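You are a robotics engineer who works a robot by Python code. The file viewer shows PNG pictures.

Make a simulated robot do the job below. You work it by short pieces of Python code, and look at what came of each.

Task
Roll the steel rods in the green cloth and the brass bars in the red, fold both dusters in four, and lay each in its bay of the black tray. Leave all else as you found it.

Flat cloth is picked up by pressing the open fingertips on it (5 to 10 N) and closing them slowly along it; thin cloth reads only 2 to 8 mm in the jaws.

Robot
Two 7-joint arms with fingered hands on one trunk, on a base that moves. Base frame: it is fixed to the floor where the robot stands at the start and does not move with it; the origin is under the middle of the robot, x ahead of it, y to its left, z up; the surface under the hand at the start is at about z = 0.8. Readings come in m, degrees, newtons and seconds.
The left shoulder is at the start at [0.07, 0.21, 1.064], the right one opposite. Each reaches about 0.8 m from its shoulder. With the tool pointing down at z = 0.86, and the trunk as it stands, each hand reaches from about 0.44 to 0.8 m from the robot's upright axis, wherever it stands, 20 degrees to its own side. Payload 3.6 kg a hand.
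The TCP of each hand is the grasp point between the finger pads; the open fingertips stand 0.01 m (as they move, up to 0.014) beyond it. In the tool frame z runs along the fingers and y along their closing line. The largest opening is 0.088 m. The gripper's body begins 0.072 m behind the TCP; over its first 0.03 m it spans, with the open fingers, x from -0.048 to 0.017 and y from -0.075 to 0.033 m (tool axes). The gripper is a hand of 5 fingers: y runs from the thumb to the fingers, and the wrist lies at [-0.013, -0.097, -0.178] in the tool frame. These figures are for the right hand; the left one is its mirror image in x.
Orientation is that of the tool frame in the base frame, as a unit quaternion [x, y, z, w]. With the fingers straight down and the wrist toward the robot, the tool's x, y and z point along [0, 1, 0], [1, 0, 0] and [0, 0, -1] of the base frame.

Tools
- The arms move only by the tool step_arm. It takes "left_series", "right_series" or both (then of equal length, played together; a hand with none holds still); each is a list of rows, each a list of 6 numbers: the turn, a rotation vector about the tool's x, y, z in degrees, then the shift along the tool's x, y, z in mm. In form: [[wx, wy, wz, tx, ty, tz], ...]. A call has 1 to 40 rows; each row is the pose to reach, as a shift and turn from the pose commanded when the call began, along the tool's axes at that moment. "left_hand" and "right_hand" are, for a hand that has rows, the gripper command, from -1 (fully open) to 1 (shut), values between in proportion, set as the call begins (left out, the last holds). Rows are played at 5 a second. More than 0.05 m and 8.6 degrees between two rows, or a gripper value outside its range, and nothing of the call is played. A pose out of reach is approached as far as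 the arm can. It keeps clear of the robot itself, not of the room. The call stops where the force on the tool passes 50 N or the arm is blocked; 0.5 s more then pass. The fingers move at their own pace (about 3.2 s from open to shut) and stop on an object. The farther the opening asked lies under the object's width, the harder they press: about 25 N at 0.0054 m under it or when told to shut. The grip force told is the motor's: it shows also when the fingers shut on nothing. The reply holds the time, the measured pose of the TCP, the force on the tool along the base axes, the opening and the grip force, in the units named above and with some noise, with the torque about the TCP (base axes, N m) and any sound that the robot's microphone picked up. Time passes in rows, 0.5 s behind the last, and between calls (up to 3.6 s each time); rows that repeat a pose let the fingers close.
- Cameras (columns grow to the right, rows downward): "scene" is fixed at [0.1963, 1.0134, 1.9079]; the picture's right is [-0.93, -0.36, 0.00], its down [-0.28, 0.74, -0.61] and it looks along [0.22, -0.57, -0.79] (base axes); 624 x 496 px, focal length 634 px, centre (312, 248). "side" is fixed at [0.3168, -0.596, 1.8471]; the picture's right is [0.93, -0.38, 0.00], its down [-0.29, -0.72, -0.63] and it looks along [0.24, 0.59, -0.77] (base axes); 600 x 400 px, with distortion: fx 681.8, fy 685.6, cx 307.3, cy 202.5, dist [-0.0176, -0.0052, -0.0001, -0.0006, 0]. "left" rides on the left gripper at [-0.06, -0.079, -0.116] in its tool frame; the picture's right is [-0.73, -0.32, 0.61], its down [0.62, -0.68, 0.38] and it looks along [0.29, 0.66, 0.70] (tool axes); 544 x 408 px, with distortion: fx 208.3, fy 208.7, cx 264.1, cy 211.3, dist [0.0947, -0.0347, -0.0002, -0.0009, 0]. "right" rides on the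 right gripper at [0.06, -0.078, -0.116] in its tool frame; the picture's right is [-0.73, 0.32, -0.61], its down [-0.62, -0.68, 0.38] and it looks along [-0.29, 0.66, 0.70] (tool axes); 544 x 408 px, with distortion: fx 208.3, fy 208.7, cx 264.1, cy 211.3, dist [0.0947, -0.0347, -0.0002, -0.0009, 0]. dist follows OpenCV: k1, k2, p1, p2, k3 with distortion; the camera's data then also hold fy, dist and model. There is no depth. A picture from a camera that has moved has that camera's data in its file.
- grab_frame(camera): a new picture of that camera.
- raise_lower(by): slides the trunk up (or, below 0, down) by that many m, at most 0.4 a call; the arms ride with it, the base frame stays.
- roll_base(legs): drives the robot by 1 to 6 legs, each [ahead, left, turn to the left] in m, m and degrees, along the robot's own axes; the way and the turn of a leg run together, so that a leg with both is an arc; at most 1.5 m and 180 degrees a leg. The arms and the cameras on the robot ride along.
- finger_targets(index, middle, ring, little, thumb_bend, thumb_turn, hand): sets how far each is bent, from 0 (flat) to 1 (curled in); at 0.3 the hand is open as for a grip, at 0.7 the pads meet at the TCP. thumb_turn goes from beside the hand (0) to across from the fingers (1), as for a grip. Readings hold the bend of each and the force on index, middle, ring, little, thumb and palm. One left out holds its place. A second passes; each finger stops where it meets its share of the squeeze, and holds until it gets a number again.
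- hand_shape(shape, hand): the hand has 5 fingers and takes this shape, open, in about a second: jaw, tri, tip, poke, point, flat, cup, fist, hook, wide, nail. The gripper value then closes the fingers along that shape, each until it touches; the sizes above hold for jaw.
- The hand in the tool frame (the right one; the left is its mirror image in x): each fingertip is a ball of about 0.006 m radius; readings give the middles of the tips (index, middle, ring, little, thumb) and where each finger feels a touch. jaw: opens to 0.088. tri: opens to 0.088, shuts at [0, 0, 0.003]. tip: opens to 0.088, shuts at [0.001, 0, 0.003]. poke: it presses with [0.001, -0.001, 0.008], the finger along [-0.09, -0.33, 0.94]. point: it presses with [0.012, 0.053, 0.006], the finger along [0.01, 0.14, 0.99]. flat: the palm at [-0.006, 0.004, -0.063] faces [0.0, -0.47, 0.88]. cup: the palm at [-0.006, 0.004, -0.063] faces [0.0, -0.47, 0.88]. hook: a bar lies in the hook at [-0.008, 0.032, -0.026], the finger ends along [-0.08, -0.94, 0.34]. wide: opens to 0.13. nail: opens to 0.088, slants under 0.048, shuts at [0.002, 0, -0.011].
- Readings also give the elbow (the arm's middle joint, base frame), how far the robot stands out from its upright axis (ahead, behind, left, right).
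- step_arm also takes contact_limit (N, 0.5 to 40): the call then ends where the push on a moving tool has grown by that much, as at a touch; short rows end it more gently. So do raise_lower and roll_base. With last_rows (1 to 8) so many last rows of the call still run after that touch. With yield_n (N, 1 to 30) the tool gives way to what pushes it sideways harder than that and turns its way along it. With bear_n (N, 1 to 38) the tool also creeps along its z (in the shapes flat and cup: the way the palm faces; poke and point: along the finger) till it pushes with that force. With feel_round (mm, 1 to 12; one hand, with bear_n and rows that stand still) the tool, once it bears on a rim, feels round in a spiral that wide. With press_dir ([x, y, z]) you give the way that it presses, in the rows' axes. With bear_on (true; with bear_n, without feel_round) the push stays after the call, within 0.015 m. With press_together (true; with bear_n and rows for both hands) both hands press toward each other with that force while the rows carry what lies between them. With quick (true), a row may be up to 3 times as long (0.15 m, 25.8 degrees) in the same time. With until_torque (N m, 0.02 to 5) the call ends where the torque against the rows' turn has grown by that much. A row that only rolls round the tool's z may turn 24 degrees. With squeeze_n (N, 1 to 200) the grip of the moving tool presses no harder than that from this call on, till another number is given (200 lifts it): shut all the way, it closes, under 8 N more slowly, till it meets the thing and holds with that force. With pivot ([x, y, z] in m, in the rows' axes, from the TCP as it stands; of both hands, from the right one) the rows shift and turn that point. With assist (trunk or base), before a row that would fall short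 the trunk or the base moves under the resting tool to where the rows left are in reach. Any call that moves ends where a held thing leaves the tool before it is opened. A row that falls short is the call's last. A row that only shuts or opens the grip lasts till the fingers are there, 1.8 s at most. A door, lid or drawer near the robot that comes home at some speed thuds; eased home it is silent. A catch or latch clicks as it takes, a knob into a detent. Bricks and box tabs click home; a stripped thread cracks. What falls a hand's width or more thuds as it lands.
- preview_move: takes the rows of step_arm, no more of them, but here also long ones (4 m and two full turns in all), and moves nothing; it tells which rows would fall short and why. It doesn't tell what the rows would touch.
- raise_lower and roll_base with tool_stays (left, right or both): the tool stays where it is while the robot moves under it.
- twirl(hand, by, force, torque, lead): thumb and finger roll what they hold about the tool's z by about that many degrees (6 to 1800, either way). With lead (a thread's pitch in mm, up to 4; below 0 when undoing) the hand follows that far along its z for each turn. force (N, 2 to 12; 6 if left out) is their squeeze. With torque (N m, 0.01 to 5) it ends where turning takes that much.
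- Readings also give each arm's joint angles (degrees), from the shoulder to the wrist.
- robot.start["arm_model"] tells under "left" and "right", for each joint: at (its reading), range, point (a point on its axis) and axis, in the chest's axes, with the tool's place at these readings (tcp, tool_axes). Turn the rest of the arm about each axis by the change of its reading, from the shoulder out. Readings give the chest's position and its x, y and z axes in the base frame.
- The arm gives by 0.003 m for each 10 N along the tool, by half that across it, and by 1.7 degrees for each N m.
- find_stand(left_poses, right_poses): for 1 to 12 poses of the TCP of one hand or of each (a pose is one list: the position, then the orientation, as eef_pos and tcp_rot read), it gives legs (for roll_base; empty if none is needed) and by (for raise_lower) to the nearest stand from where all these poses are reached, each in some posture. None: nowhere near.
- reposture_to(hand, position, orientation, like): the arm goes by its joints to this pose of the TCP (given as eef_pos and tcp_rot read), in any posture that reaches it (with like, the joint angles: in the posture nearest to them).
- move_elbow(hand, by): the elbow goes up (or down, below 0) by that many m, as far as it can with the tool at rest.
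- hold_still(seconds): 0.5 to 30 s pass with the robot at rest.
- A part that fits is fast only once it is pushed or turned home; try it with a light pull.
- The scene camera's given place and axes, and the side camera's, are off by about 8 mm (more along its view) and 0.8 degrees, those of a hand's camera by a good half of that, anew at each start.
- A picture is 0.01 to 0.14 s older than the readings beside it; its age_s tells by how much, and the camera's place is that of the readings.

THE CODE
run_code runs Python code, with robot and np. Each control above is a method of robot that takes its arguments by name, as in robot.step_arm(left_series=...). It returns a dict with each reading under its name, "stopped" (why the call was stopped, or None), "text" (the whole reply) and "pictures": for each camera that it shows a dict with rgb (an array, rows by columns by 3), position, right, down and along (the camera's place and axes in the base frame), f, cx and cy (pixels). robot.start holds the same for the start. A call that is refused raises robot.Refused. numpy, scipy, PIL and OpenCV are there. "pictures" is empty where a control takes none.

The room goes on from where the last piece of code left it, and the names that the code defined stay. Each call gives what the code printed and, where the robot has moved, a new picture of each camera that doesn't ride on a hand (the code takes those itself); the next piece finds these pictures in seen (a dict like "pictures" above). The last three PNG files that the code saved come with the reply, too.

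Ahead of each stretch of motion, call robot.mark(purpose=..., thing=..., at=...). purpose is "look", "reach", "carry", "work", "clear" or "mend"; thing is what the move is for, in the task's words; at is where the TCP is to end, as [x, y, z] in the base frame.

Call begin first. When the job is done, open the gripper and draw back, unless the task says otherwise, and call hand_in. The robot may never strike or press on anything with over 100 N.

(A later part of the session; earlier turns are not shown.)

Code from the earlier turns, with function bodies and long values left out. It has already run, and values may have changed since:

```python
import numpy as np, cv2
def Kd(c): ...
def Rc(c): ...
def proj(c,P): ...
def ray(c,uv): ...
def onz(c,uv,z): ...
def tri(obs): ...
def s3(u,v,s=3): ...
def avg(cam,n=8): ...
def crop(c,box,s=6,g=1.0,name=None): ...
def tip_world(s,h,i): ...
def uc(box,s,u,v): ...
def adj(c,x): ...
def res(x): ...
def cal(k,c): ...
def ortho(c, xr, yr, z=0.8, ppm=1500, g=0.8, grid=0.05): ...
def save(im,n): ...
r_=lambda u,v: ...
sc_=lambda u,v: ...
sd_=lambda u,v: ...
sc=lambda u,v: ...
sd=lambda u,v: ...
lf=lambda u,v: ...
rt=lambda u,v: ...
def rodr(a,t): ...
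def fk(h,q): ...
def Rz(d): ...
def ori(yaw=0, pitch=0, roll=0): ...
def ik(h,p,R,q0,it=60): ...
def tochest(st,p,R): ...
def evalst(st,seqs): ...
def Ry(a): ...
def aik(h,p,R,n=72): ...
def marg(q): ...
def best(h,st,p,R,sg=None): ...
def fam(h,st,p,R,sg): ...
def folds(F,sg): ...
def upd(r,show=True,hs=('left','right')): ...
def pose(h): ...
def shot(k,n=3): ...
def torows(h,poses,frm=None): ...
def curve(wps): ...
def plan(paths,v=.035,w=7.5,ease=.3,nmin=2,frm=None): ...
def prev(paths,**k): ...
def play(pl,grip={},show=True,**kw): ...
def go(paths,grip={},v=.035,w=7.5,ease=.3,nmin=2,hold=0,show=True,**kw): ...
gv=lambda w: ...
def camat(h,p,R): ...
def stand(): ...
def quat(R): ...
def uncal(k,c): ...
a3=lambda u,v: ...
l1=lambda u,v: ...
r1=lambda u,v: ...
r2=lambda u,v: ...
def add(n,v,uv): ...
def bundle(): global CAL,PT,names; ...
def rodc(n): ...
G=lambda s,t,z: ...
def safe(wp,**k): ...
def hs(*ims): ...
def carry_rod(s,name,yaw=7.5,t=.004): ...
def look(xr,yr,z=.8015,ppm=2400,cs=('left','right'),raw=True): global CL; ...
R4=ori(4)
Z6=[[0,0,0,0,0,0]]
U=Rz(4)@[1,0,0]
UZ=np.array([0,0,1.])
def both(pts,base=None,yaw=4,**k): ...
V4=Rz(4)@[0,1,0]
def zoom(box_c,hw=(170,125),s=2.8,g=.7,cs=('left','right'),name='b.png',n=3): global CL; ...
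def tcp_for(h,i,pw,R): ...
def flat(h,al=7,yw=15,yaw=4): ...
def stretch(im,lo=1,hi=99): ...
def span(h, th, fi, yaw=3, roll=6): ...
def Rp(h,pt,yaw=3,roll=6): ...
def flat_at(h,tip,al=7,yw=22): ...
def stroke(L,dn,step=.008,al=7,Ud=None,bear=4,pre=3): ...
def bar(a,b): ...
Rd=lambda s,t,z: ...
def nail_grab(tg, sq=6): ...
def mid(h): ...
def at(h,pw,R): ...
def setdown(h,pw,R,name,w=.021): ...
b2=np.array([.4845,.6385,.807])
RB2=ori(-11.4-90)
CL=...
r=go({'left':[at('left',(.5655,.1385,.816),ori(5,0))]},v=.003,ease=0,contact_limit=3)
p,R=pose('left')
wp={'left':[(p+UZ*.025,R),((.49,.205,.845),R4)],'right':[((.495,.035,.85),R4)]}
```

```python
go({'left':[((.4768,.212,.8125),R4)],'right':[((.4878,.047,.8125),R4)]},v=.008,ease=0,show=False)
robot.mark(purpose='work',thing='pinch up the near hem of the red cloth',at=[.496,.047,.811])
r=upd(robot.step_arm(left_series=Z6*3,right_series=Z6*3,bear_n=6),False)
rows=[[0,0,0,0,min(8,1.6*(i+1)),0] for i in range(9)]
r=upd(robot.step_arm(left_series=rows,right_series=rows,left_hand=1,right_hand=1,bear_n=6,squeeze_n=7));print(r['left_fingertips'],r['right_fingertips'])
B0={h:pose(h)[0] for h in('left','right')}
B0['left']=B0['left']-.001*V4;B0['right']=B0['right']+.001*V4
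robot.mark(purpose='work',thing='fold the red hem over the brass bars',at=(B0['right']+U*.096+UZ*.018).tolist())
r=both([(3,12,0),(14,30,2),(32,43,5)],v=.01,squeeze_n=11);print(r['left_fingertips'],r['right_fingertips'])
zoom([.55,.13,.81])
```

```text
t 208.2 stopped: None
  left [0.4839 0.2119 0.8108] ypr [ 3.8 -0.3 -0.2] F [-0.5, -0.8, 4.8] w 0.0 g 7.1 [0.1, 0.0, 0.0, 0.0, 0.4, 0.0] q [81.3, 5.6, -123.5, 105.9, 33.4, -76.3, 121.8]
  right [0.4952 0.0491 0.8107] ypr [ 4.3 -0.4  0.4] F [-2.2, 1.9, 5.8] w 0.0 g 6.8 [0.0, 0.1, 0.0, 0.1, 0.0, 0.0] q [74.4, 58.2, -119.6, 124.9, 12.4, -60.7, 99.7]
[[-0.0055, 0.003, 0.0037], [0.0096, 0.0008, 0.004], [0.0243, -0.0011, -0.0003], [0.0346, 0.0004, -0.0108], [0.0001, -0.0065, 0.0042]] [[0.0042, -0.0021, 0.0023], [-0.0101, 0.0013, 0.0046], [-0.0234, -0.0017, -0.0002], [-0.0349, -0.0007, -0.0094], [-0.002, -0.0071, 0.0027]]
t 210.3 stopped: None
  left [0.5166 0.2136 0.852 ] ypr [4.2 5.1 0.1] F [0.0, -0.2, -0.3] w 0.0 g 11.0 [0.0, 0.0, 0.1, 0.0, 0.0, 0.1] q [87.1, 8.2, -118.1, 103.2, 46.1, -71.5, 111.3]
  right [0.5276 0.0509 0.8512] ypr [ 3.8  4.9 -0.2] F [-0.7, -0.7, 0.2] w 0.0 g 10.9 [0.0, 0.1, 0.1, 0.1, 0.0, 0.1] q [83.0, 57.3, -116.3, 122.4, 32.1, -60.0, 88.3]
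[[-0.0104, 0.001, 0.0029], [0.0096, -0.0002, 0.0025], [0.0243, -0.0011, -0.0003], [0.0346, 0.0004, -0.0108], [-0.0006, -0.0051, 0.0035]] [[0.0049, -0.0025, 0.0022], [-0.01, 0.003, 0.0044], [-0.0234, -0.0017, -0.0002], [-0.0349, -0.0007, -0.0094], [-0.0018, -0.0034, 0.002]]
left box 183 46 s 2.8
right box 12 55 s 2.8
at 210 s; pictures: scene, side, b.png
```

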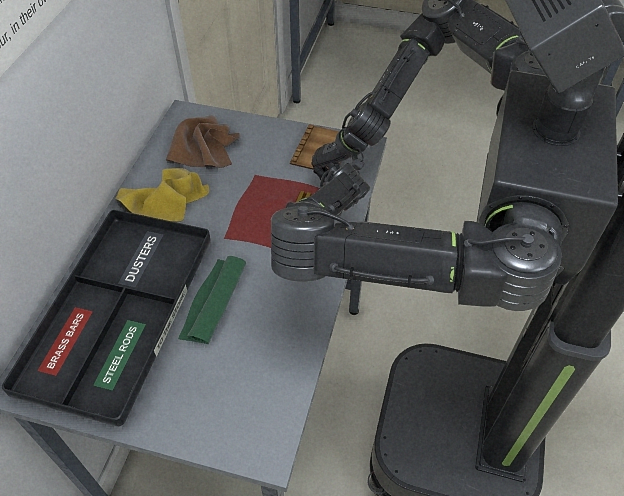

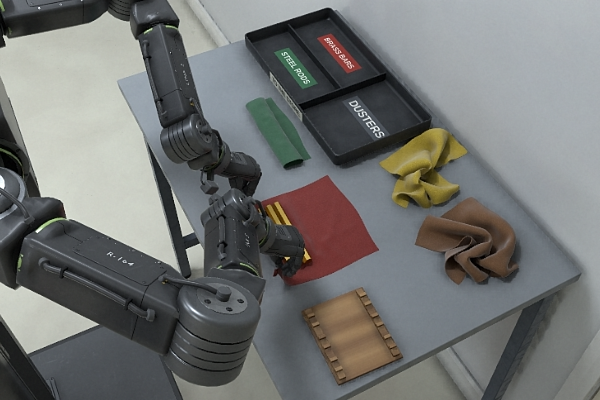

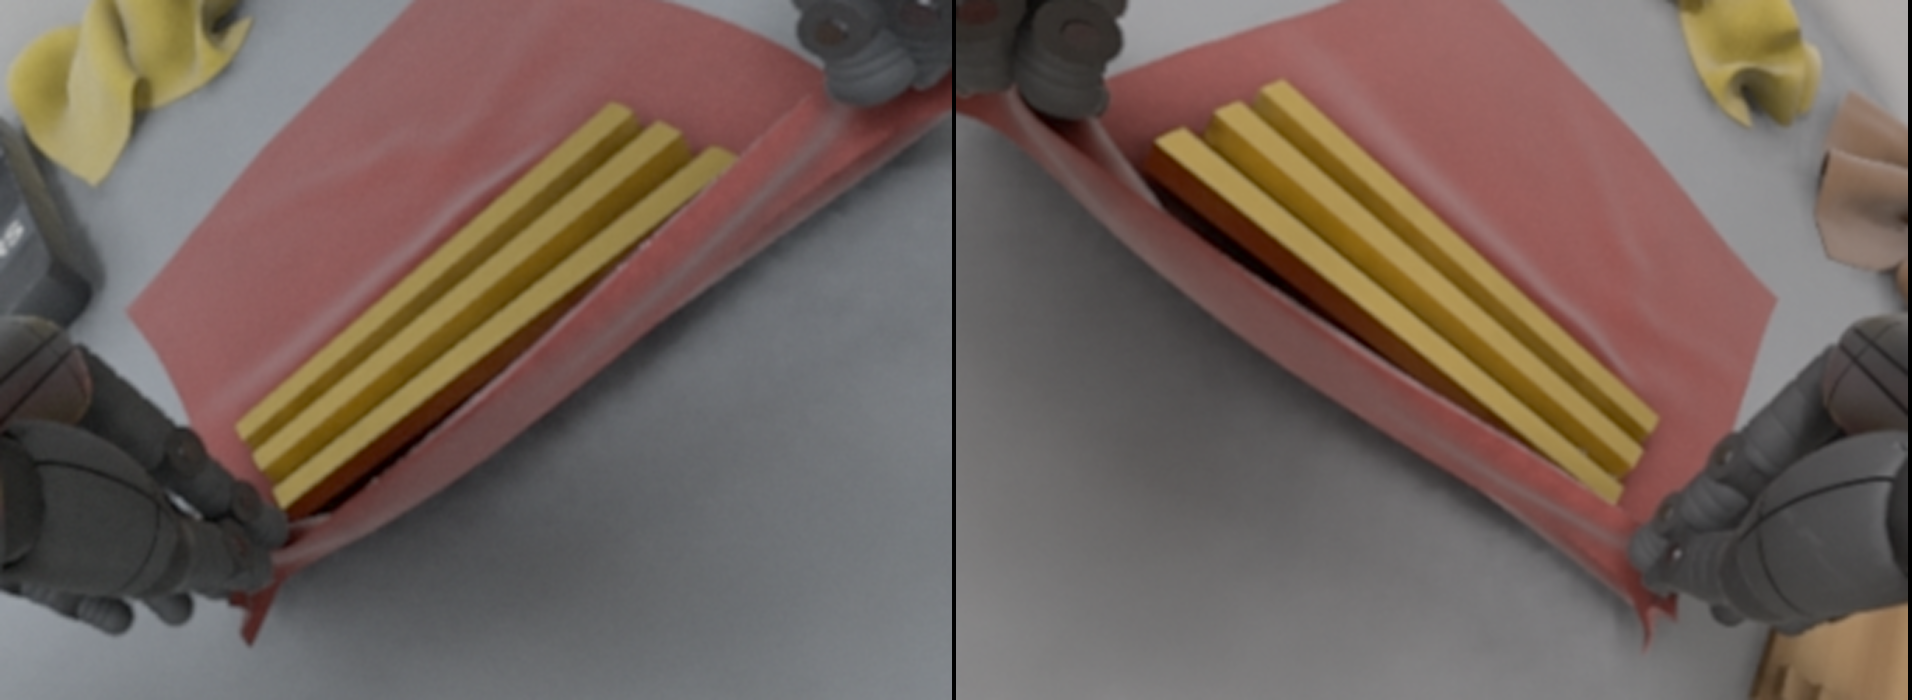

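```python
B0['left']=B0['left']+.0015*V4;B0['right']=B0['right']-.0015*V4
r=both([(58,47,8),(83,34,12),(98,18,15)],v=.01);print(r['left_fingertips'],r['right_fingertips'])
look((.50,.74),(0.0,.26),z=.81,ppm=3000,raw=False);zoom([.57,.13,.81])
```

```text
t 213.1 stopped: None
  left [0.5815 0.2191 0.8284] ypr [ 3.9 14.7 -0.1] F [-1.0, 0.2, 0.4] w 0.0 g 11.2 [0.0, 0.0, 0.1, 0.0, 0.1, 0.0] q [84.3, 6.0, -115.7, 80.6, 63.0, -59.9, 88.0]
  right [0.5934 0.0556 0.8285] ypr [ 4.  15.1 -0.4] F [-1.1, 0.0, 0.2] w 0.0 g 11.1 [0.1, 0.1, 0.0, 0.1, 0.0, 0.0] q [85.3, 46.0, -116.0, 99.2, 57.3, -51.9, 69.9]
[[-0.0104, 0.001, 0.0029], [0.0096, -0.0002, 0.0025], [0.0243, -0.0011, -0.0003], [0.0346, 0.0004, -0.0108], [-0.0006, -0.0051, 0.0035]] [[0.0049, -0.0025, 0.0022], [-0.01, 0.003, 0.0044], [-0.0234, -0.0017, -0.0002], [-0.0349, -0.0007, -0.0094], [-0.0019, -0.0021, 0.0019]]
left box 204 66 s 2.8
right box 0 85 s 2.8
at 213 s; pictures: scene, side, a.png, b.png
```

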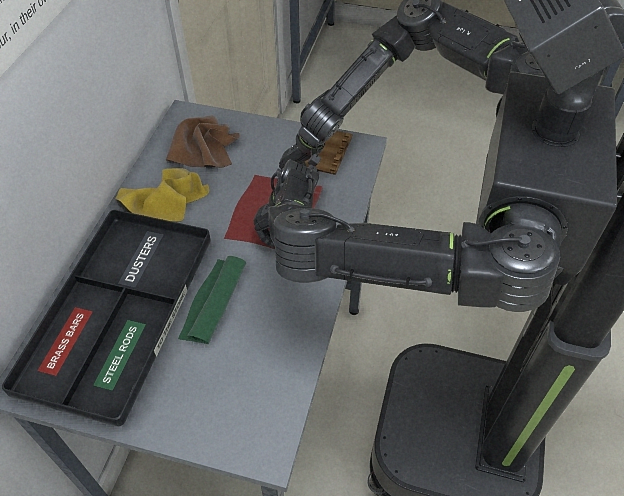

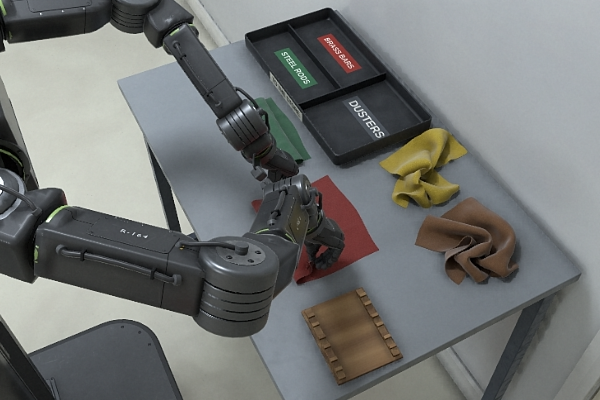

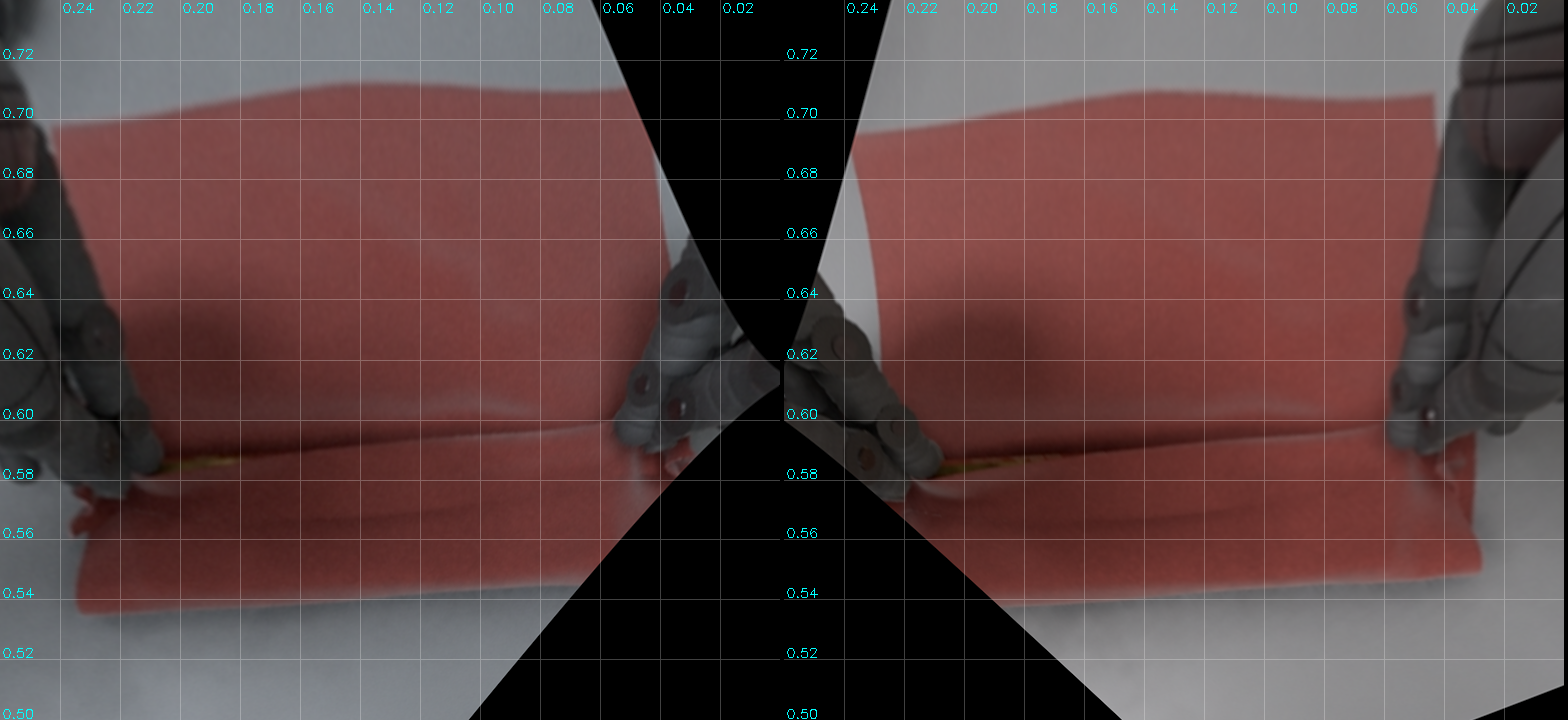

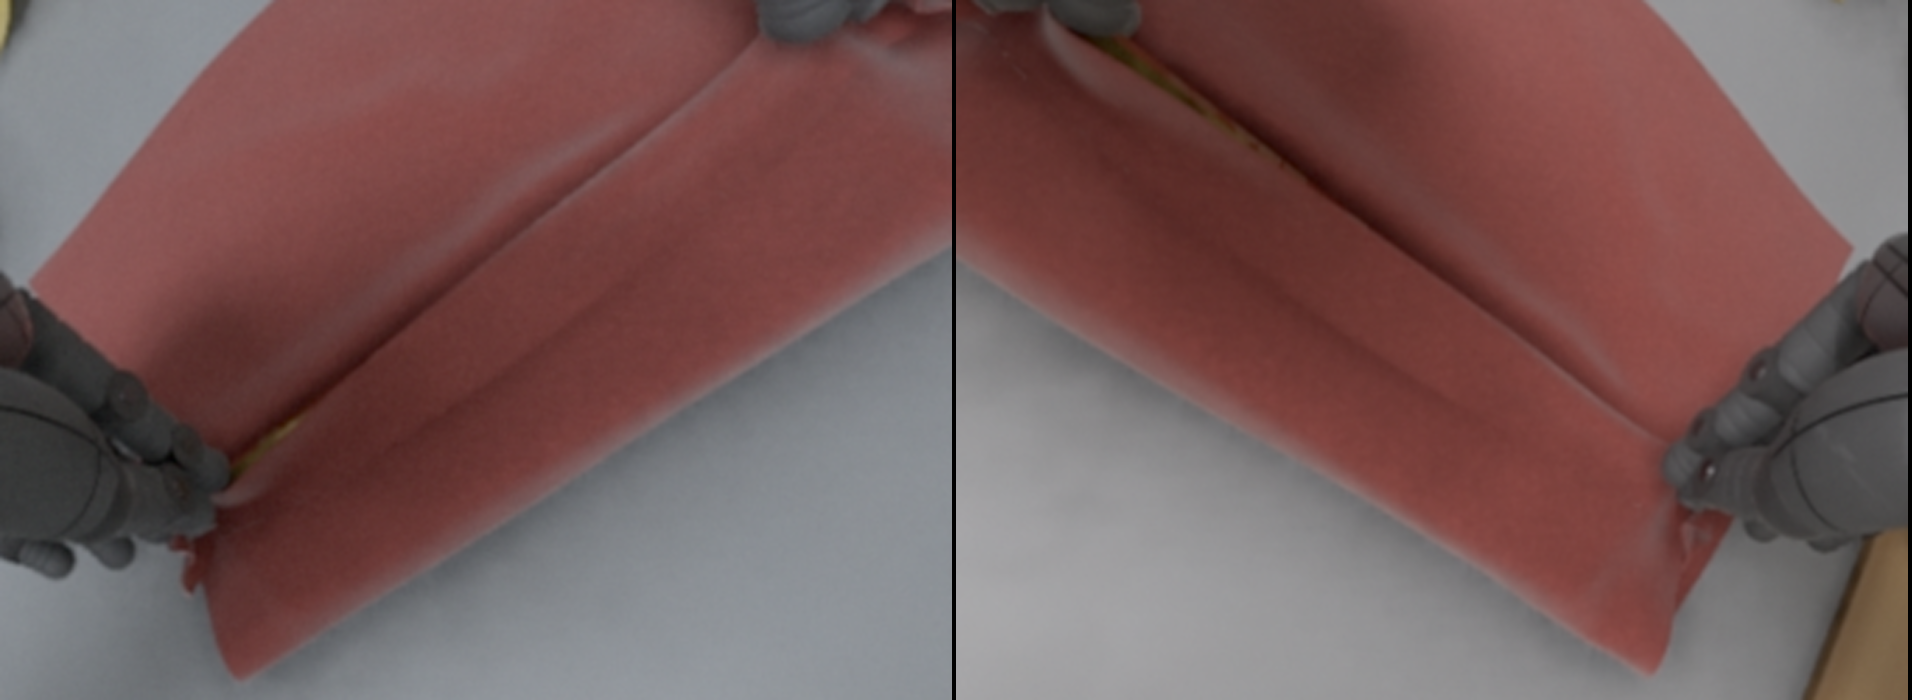

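```python
r=both([(106,17,16),(113,13,18)],v=.003,ease=0);print(r['left_fingertips'],r['right_fingertips'])
look((.50,.74),(0.0,.26),z=.81,ppm=3000,raw=False);zoom([.58,.13,.81])
```

```text
t 215.2 stopped: None
  left [0.5969 0.22   0.8241] ypr [ 4.  18.   0.2] F [-0.8, 0.0, 0.2] w 0.0 g 11.4 [0.0, 0.1, 0.0, 0.0, 0.0, 0.0] q [82.3, 4.0, -114.1, 72.1, 69.0, -59.1, 79.2]
  right [0.6071 0.0565 0.8235] ypr [ 4.  17.9  0.1] F [-1.9, 0.8, 0.8] w 0.0 g 11.5 [0.0, 0.0, 0.0, 0.1, 0.0, 0.0] q [84.8, 43.0, -116.1, 92.4, 64.4, -50.3, 63.7]
[[-0.0104, 0.001, 0.0029], [0.0096, -0.0002, 0.0025], [0.0243, -0.0011, -0.0003], [0.0346, 0.0004, -0.0108], [-0.0006, -0.0051, 0.0035]] [[0.0045, -0.0022, 0.0018], [-0.01, 0.003, 0.0044], [-0.0234, -0.0017, -0.0002], [-0.0349, -0.0007, -0.0094], [-0.0019, -0.0021, 0.0019]]
left box 204 69 s 2.8
right box 0 88 s 2.8
at 215 s; pictures: scene, side, a.png, b.png
```

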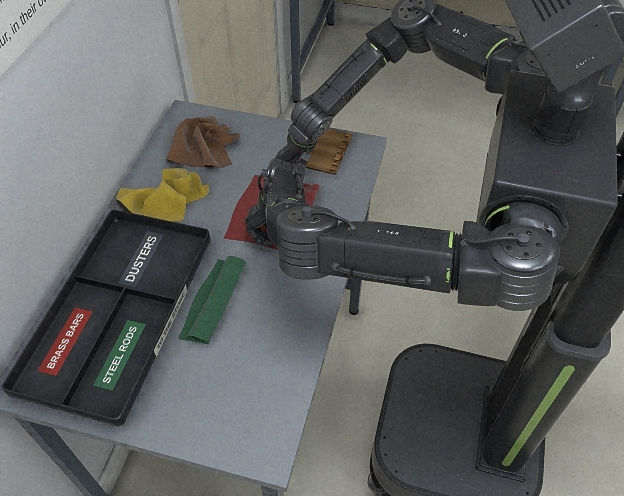

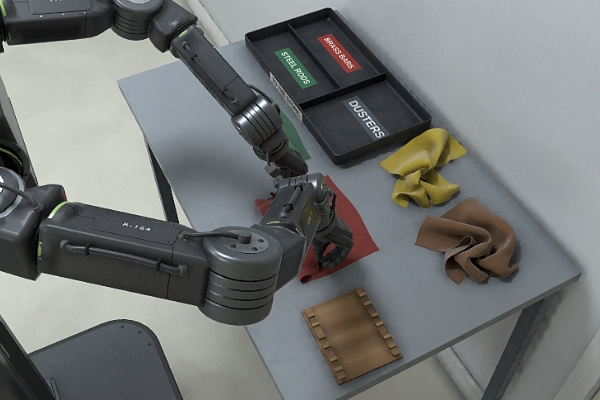

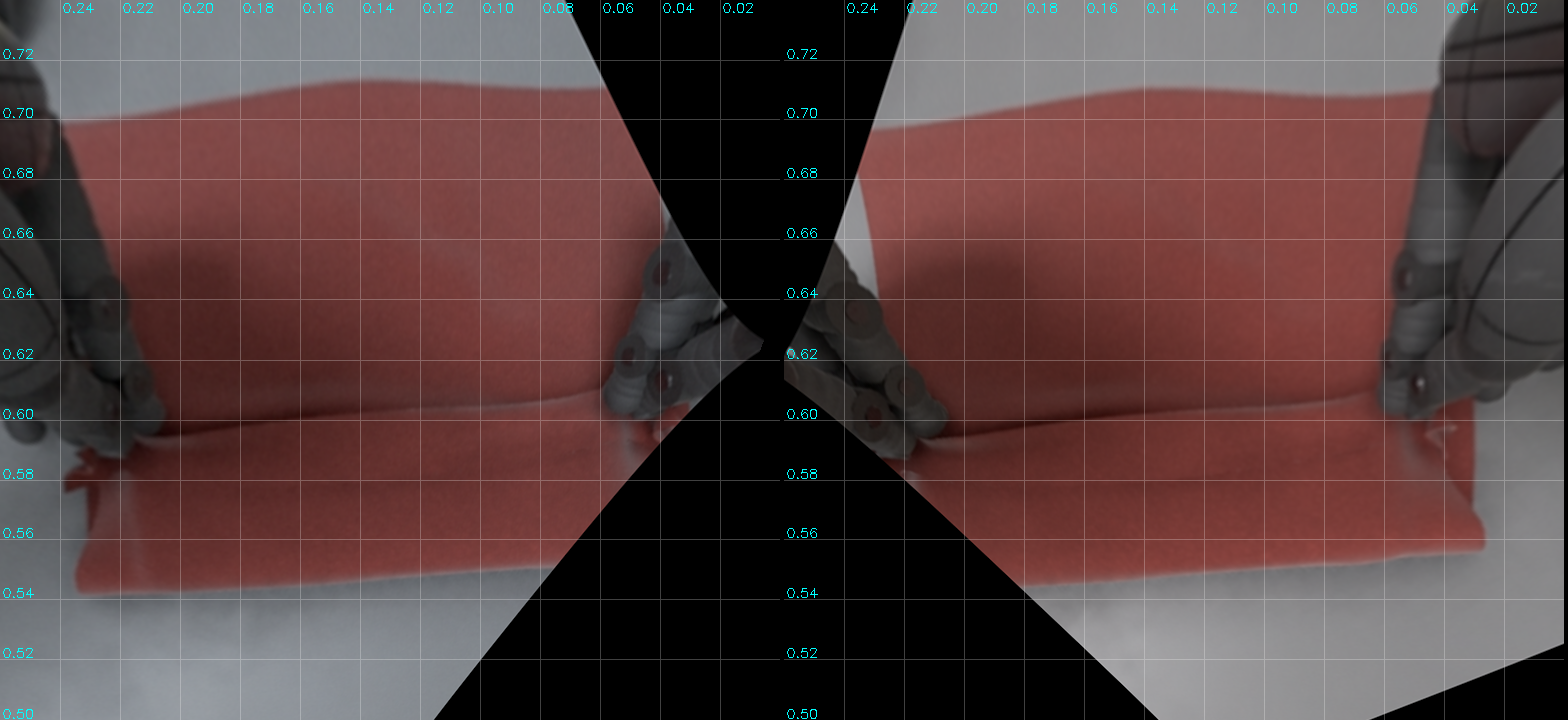

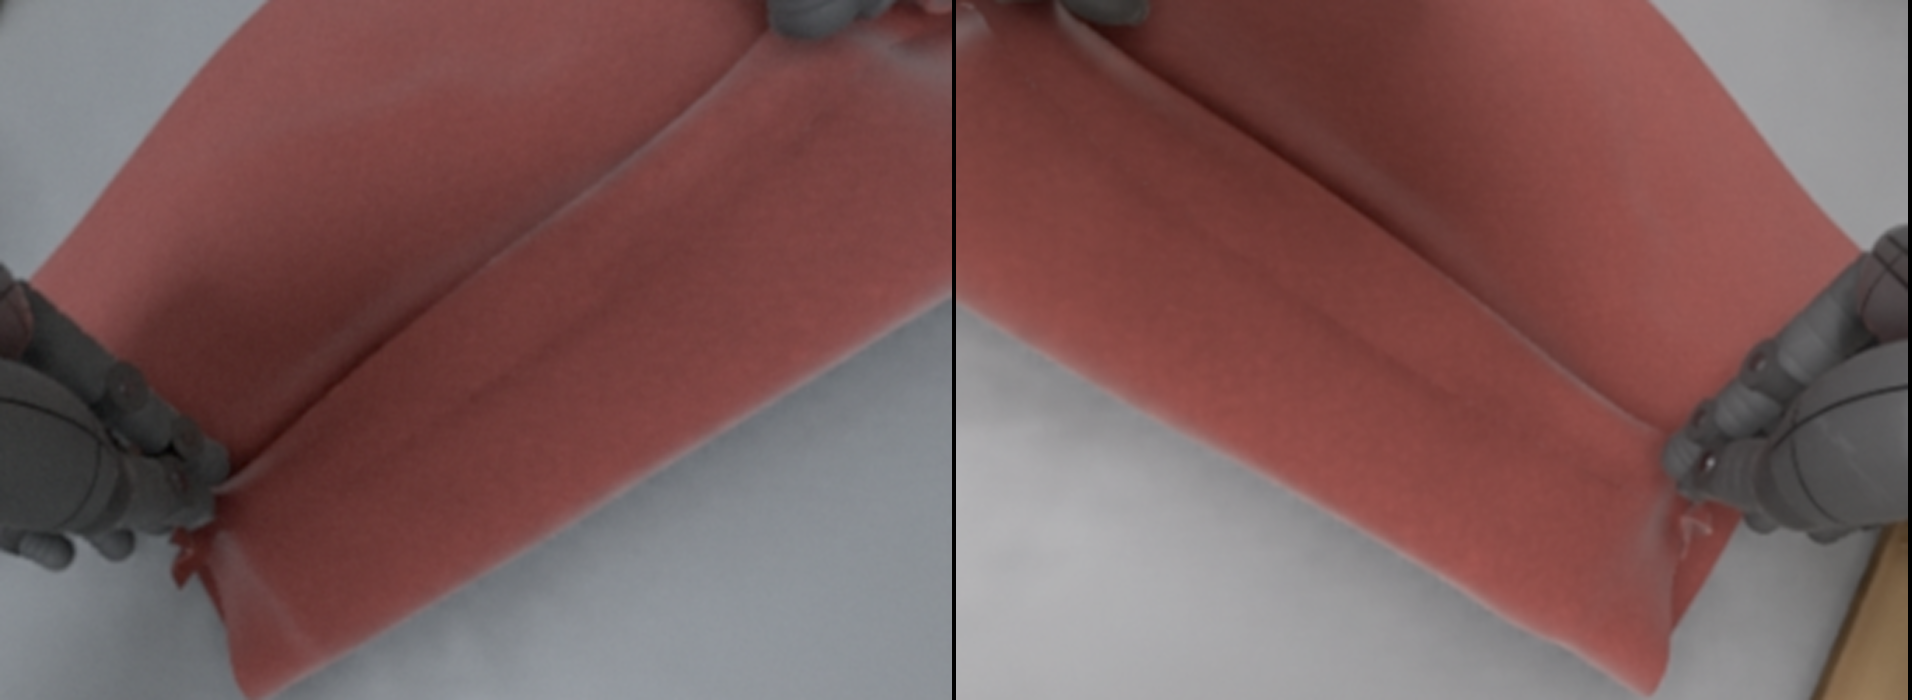

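```python
r=both([(118,11,18),(123,8,18)],v=.003,ease=0,show=False)
r=go({h:[(B0[h]+U*.131+UZ*.014,ori(4,8))] for h in B0},{'left':gv(.018),'right':gv(.018)},v=.004,w=4,nmin=5,ease=0);print(r['left_fingertips'],r['right_fingertips'])
look((.50,.74),(0.0,.26),z=.81,ppm=3000,raw=False);zoom([.58,.13,.81])
```

```text
t 218.4 stopped: None
  left [0.6146 0.2218 0.8248] ypr [ 4.1  8.1 -0.5] F [-0.5, 0.5, -0.1] w 0.0204 g 0.0 [0.1, 0.0, 0.0, 0.1, 0.0, 0.0] q [82.7, 4.8, -116.4, 76.1, 55.7, -57.2, 90.3]
  right [0.626  0.0578 0.8244] ypr [4.1 7.7 0. ] F [-1.0, 0.1, -0.5] w 0.0185 g 0.2 [0.1, 0.0, 0.0, 0.0, 0.0, 0.1] q [82.4, 44.7, -114.7, 95.6, 47.8, -47.9, 74.5]
[[-0.0045, 0.0146, 0.0031], [0.0101, 0.0146, 0.0027], [0.0234, 0.014, 0.0005], [0.0359, 0.0172, -0.0099], [0.0008, -0.0158, 0.0015]] [[0.0051, 0.0153, 0.0043], [-0.0095, 0.016, 0.0036], [-0.0226, 0.015, -0.0002], [-0.0359, 0.0182, -0.0103], [-0.0002, -0.0159, 0.0015]]
left box 204 93 s 2.8
right box 0 115 s 2.8
at 218 s; pictures: scene, side, a.png, b.png
```

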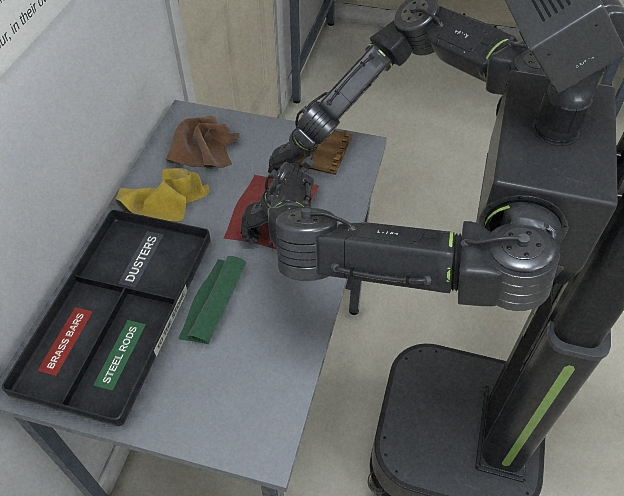

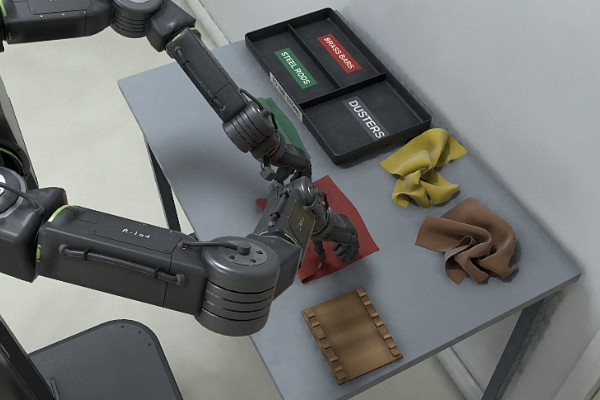

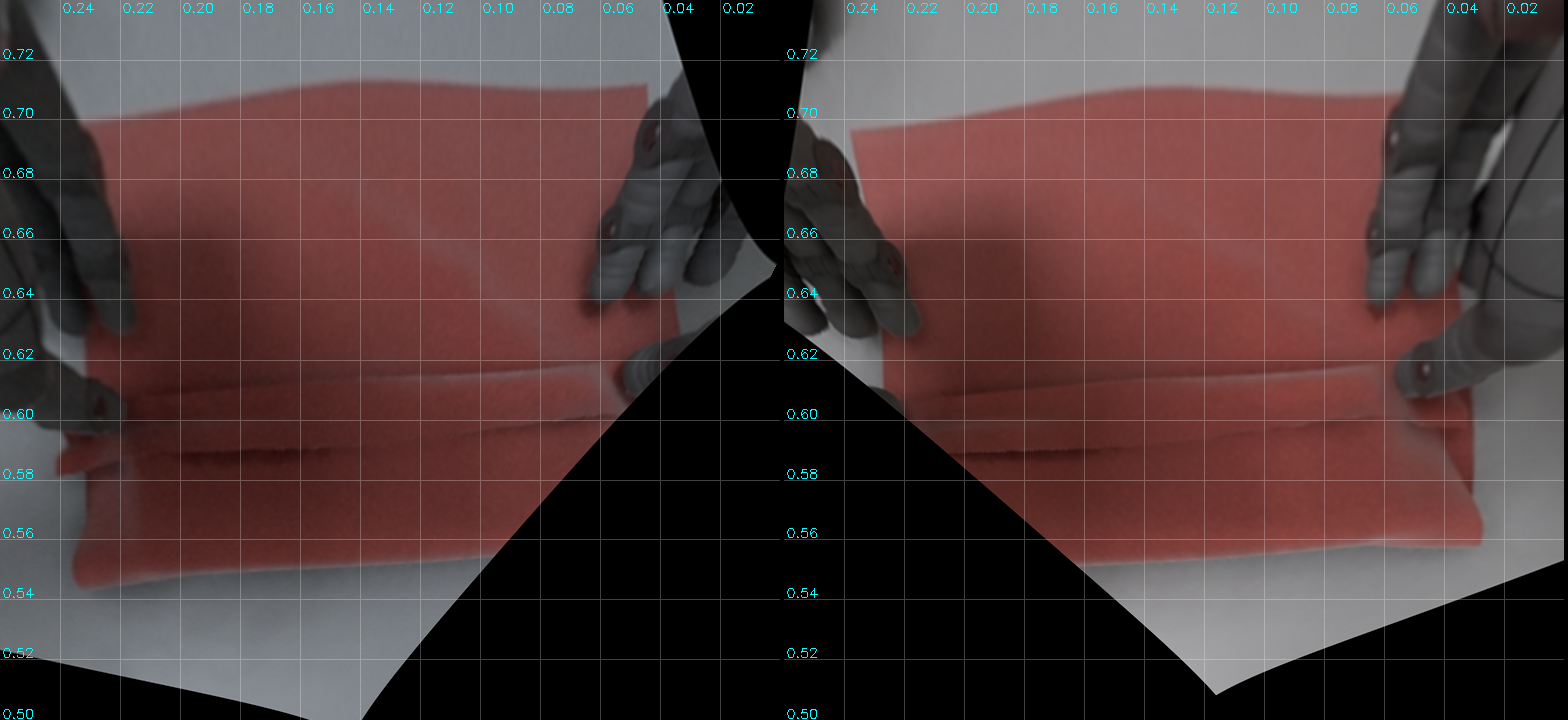

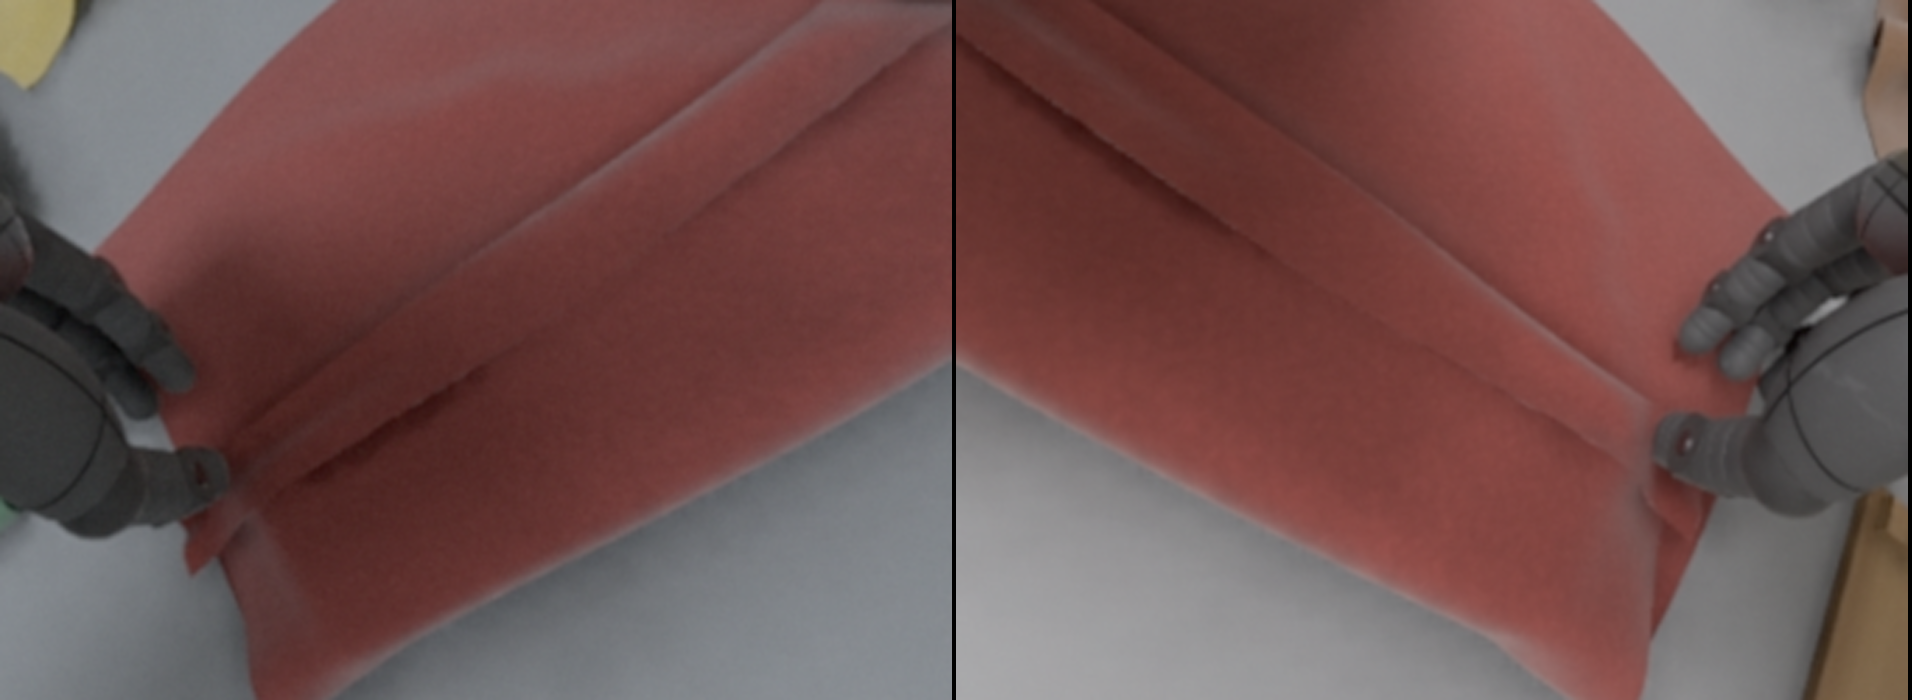

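```python
U3=Rz(4)@[1,0,0]
TH={'left':np.array([.5575,.200,.8208]),'right':np.array([.5665,.075,.8208])}
FI={h:TH[h]+U3*.0545-UZ*(.8208-.8087) for h in TH}
wp={};gr={}
for h in TH:
    p,R,w=span(h,TH[h],FI[h],4,9);gr[h]=gv(w+.001);print(h,p,w)
    p0,R0_=pose(h)
    wp[h]=[(p0+UZ*.012-U3*.002,R0_),(p+UZ*.02+U3*.001,R),(p+UZ*.008+U3*.001,R),(p,R)]
if safe(wp,v=.012):
    robot.mark(purpose='reach',thing='red roll and its hem',at=wp['right'][-1][0].tolist())
    r=go(wp,gr,v=.012)
    for h in TH: print([tip_world(r,h,i) for i in (0,1,2,4)])
    zoom([.59,.137,.81])
```

```text
left [0.586  0.2015 0.8176] 0.04262705437330544
right [0.595  0.0775 0.8176] 0.04262705437330544
t 220.6 stopped: None
  left [0.5859 0.2015 0.8175] ypr [ 2.  12.6 -9. ] F [-0.3, -0.7, -0.2] w 0.0426 g 0.1 [0.0, 0.1, 0.0, 0.0, 0.0, 0.0] q [81.3, 8.0, -114.6, 81.2, 56.9, -52.1, 93.1]
  right [0.5947 0.0767 0.8181] ypr [ 5.8 12.5  9.2] F [-0.7, 0.6, 0.0] w 0.0431 g 0.1 [0.1, 0.0, 0.0, 0.1, 0.0, 0.0] q [81.8, 47.5, -114.6, 98.7, 55.3, -42.1, 72.8]
[array([0.613 , 0.1971, 0.8095]), array([0.6108, 0.2116, 0.8071]), array([0.6119, 0.2256, 0.8085]), array([0.5582, 0.1995, 0.8214])]
[array([0.6206, 0.0853, 0.8084]), array([0.621 , 0.0711, 0.8078]), array([0.6231, 0.0573, 0.8085]), array([0.567 , 0.0744, 0.8209])]
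left box 168 72 s 2.8
right box 23 82 s 2.8
at 221 s; pictures: scene, side, b.png
```

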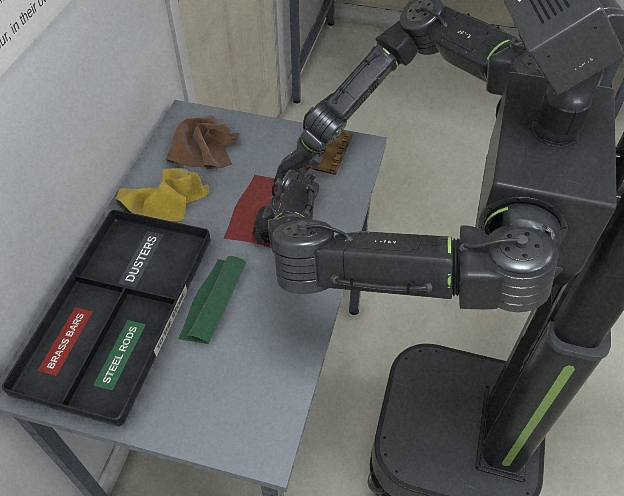

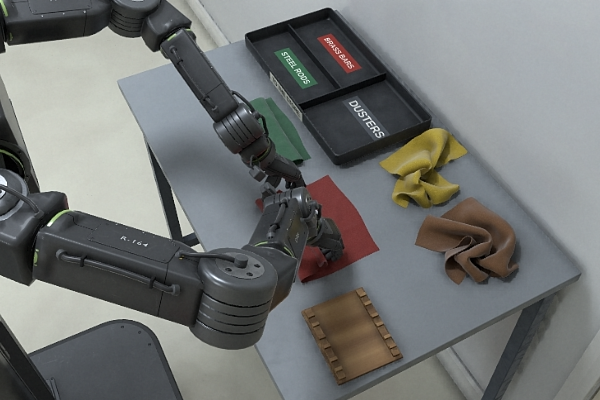

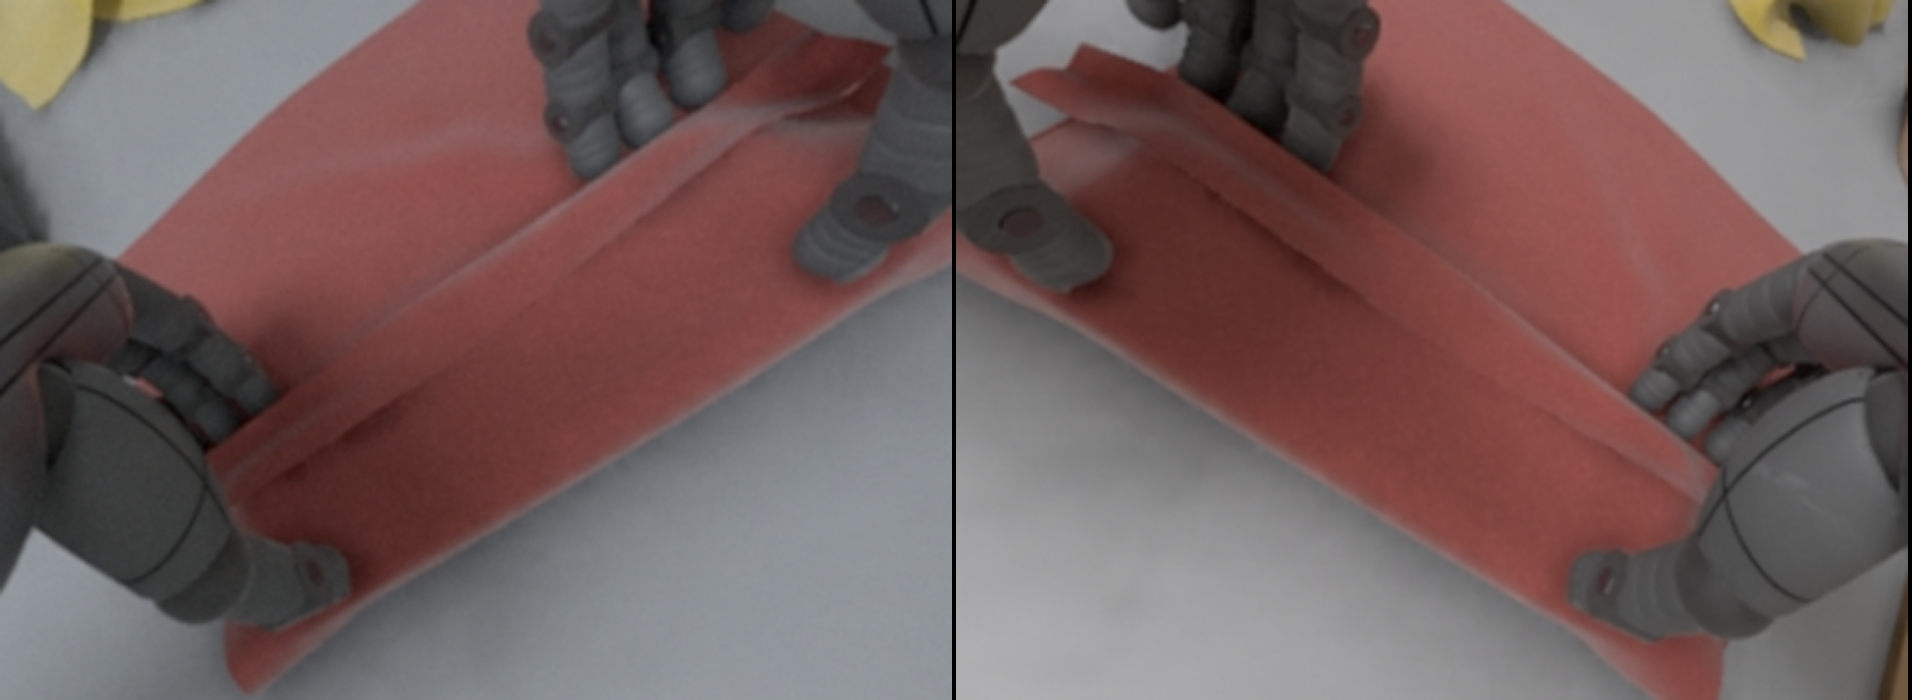

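```python
pl={}
for h in TH:
    pl[h]=[]
    for a,dz in [(0,2),(2,6),(5,10),(9,12),(10,12)]:
        th=TH[h]+U3*a*1e-3-UZ*.0008;d=np.sqrt(.0558**2-(.0113-dz*1e-3)**2)
        p,R,w=span(h,th,th+U3*d-UZ*(.0113-dz*1e-3),4,9);pl[h].append((p,R))
robot.mark(purpose='work',thing='roll the brass bars in the red cloth',at=pl['right'][-1][0].tolist())
r=play(pl)
for h in TH: print([tip_world(r,h,i) for i in (0,1,2,4)])
look((.52,.70),(0.0,.26),z=.81,ppm=3000,raw=False);zoom([.59,.137,.81])
```

```text
t 222.1 stopped: None
  left [0.5962 0.203  0.8247] ypr [ 4.1 -0.9 -9. ] F [0.8, -0.2, 5.6] w 0.0431 g 0.1 [0.0, 0.0, 0.0, 0.0, 0.0, 0.0] q [80.0, 8.8, -116.1, 87.5, 35.1, -57.4, 109.6]
  right [0.6054 0.0771 0.8237] ypr [ 3.9 -0.6  8.9] F [-1.9, -0.4, 2.2] w 0.0431 g 0.0 [0.1, 0.0, 0.0, 0.0, 0.0, 0.0] q [75.7, 50.8, -110.5, 104.3, 28.3, -43.4, 90.5]
[array([0.6245, 0.1996, 0.8233]), array([0.6225, 0.2141, 0.8205]), array([0.6227, 0.2281, 0.8222]), array([0.5687, 0.2012, 0.8216])]
[array([0.6331, 0.085 , 0.8203]), array([0.6331, 0.0708, 0.8195]), array([0.6347, 0.0568, 0.8204]), array([0.5778, 0.0757, 0.8201])]
left box 183 90 s 2.8
right box 8 100 s 2.8
at 222 s; pictures: scene, side, a.png, b.png
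```

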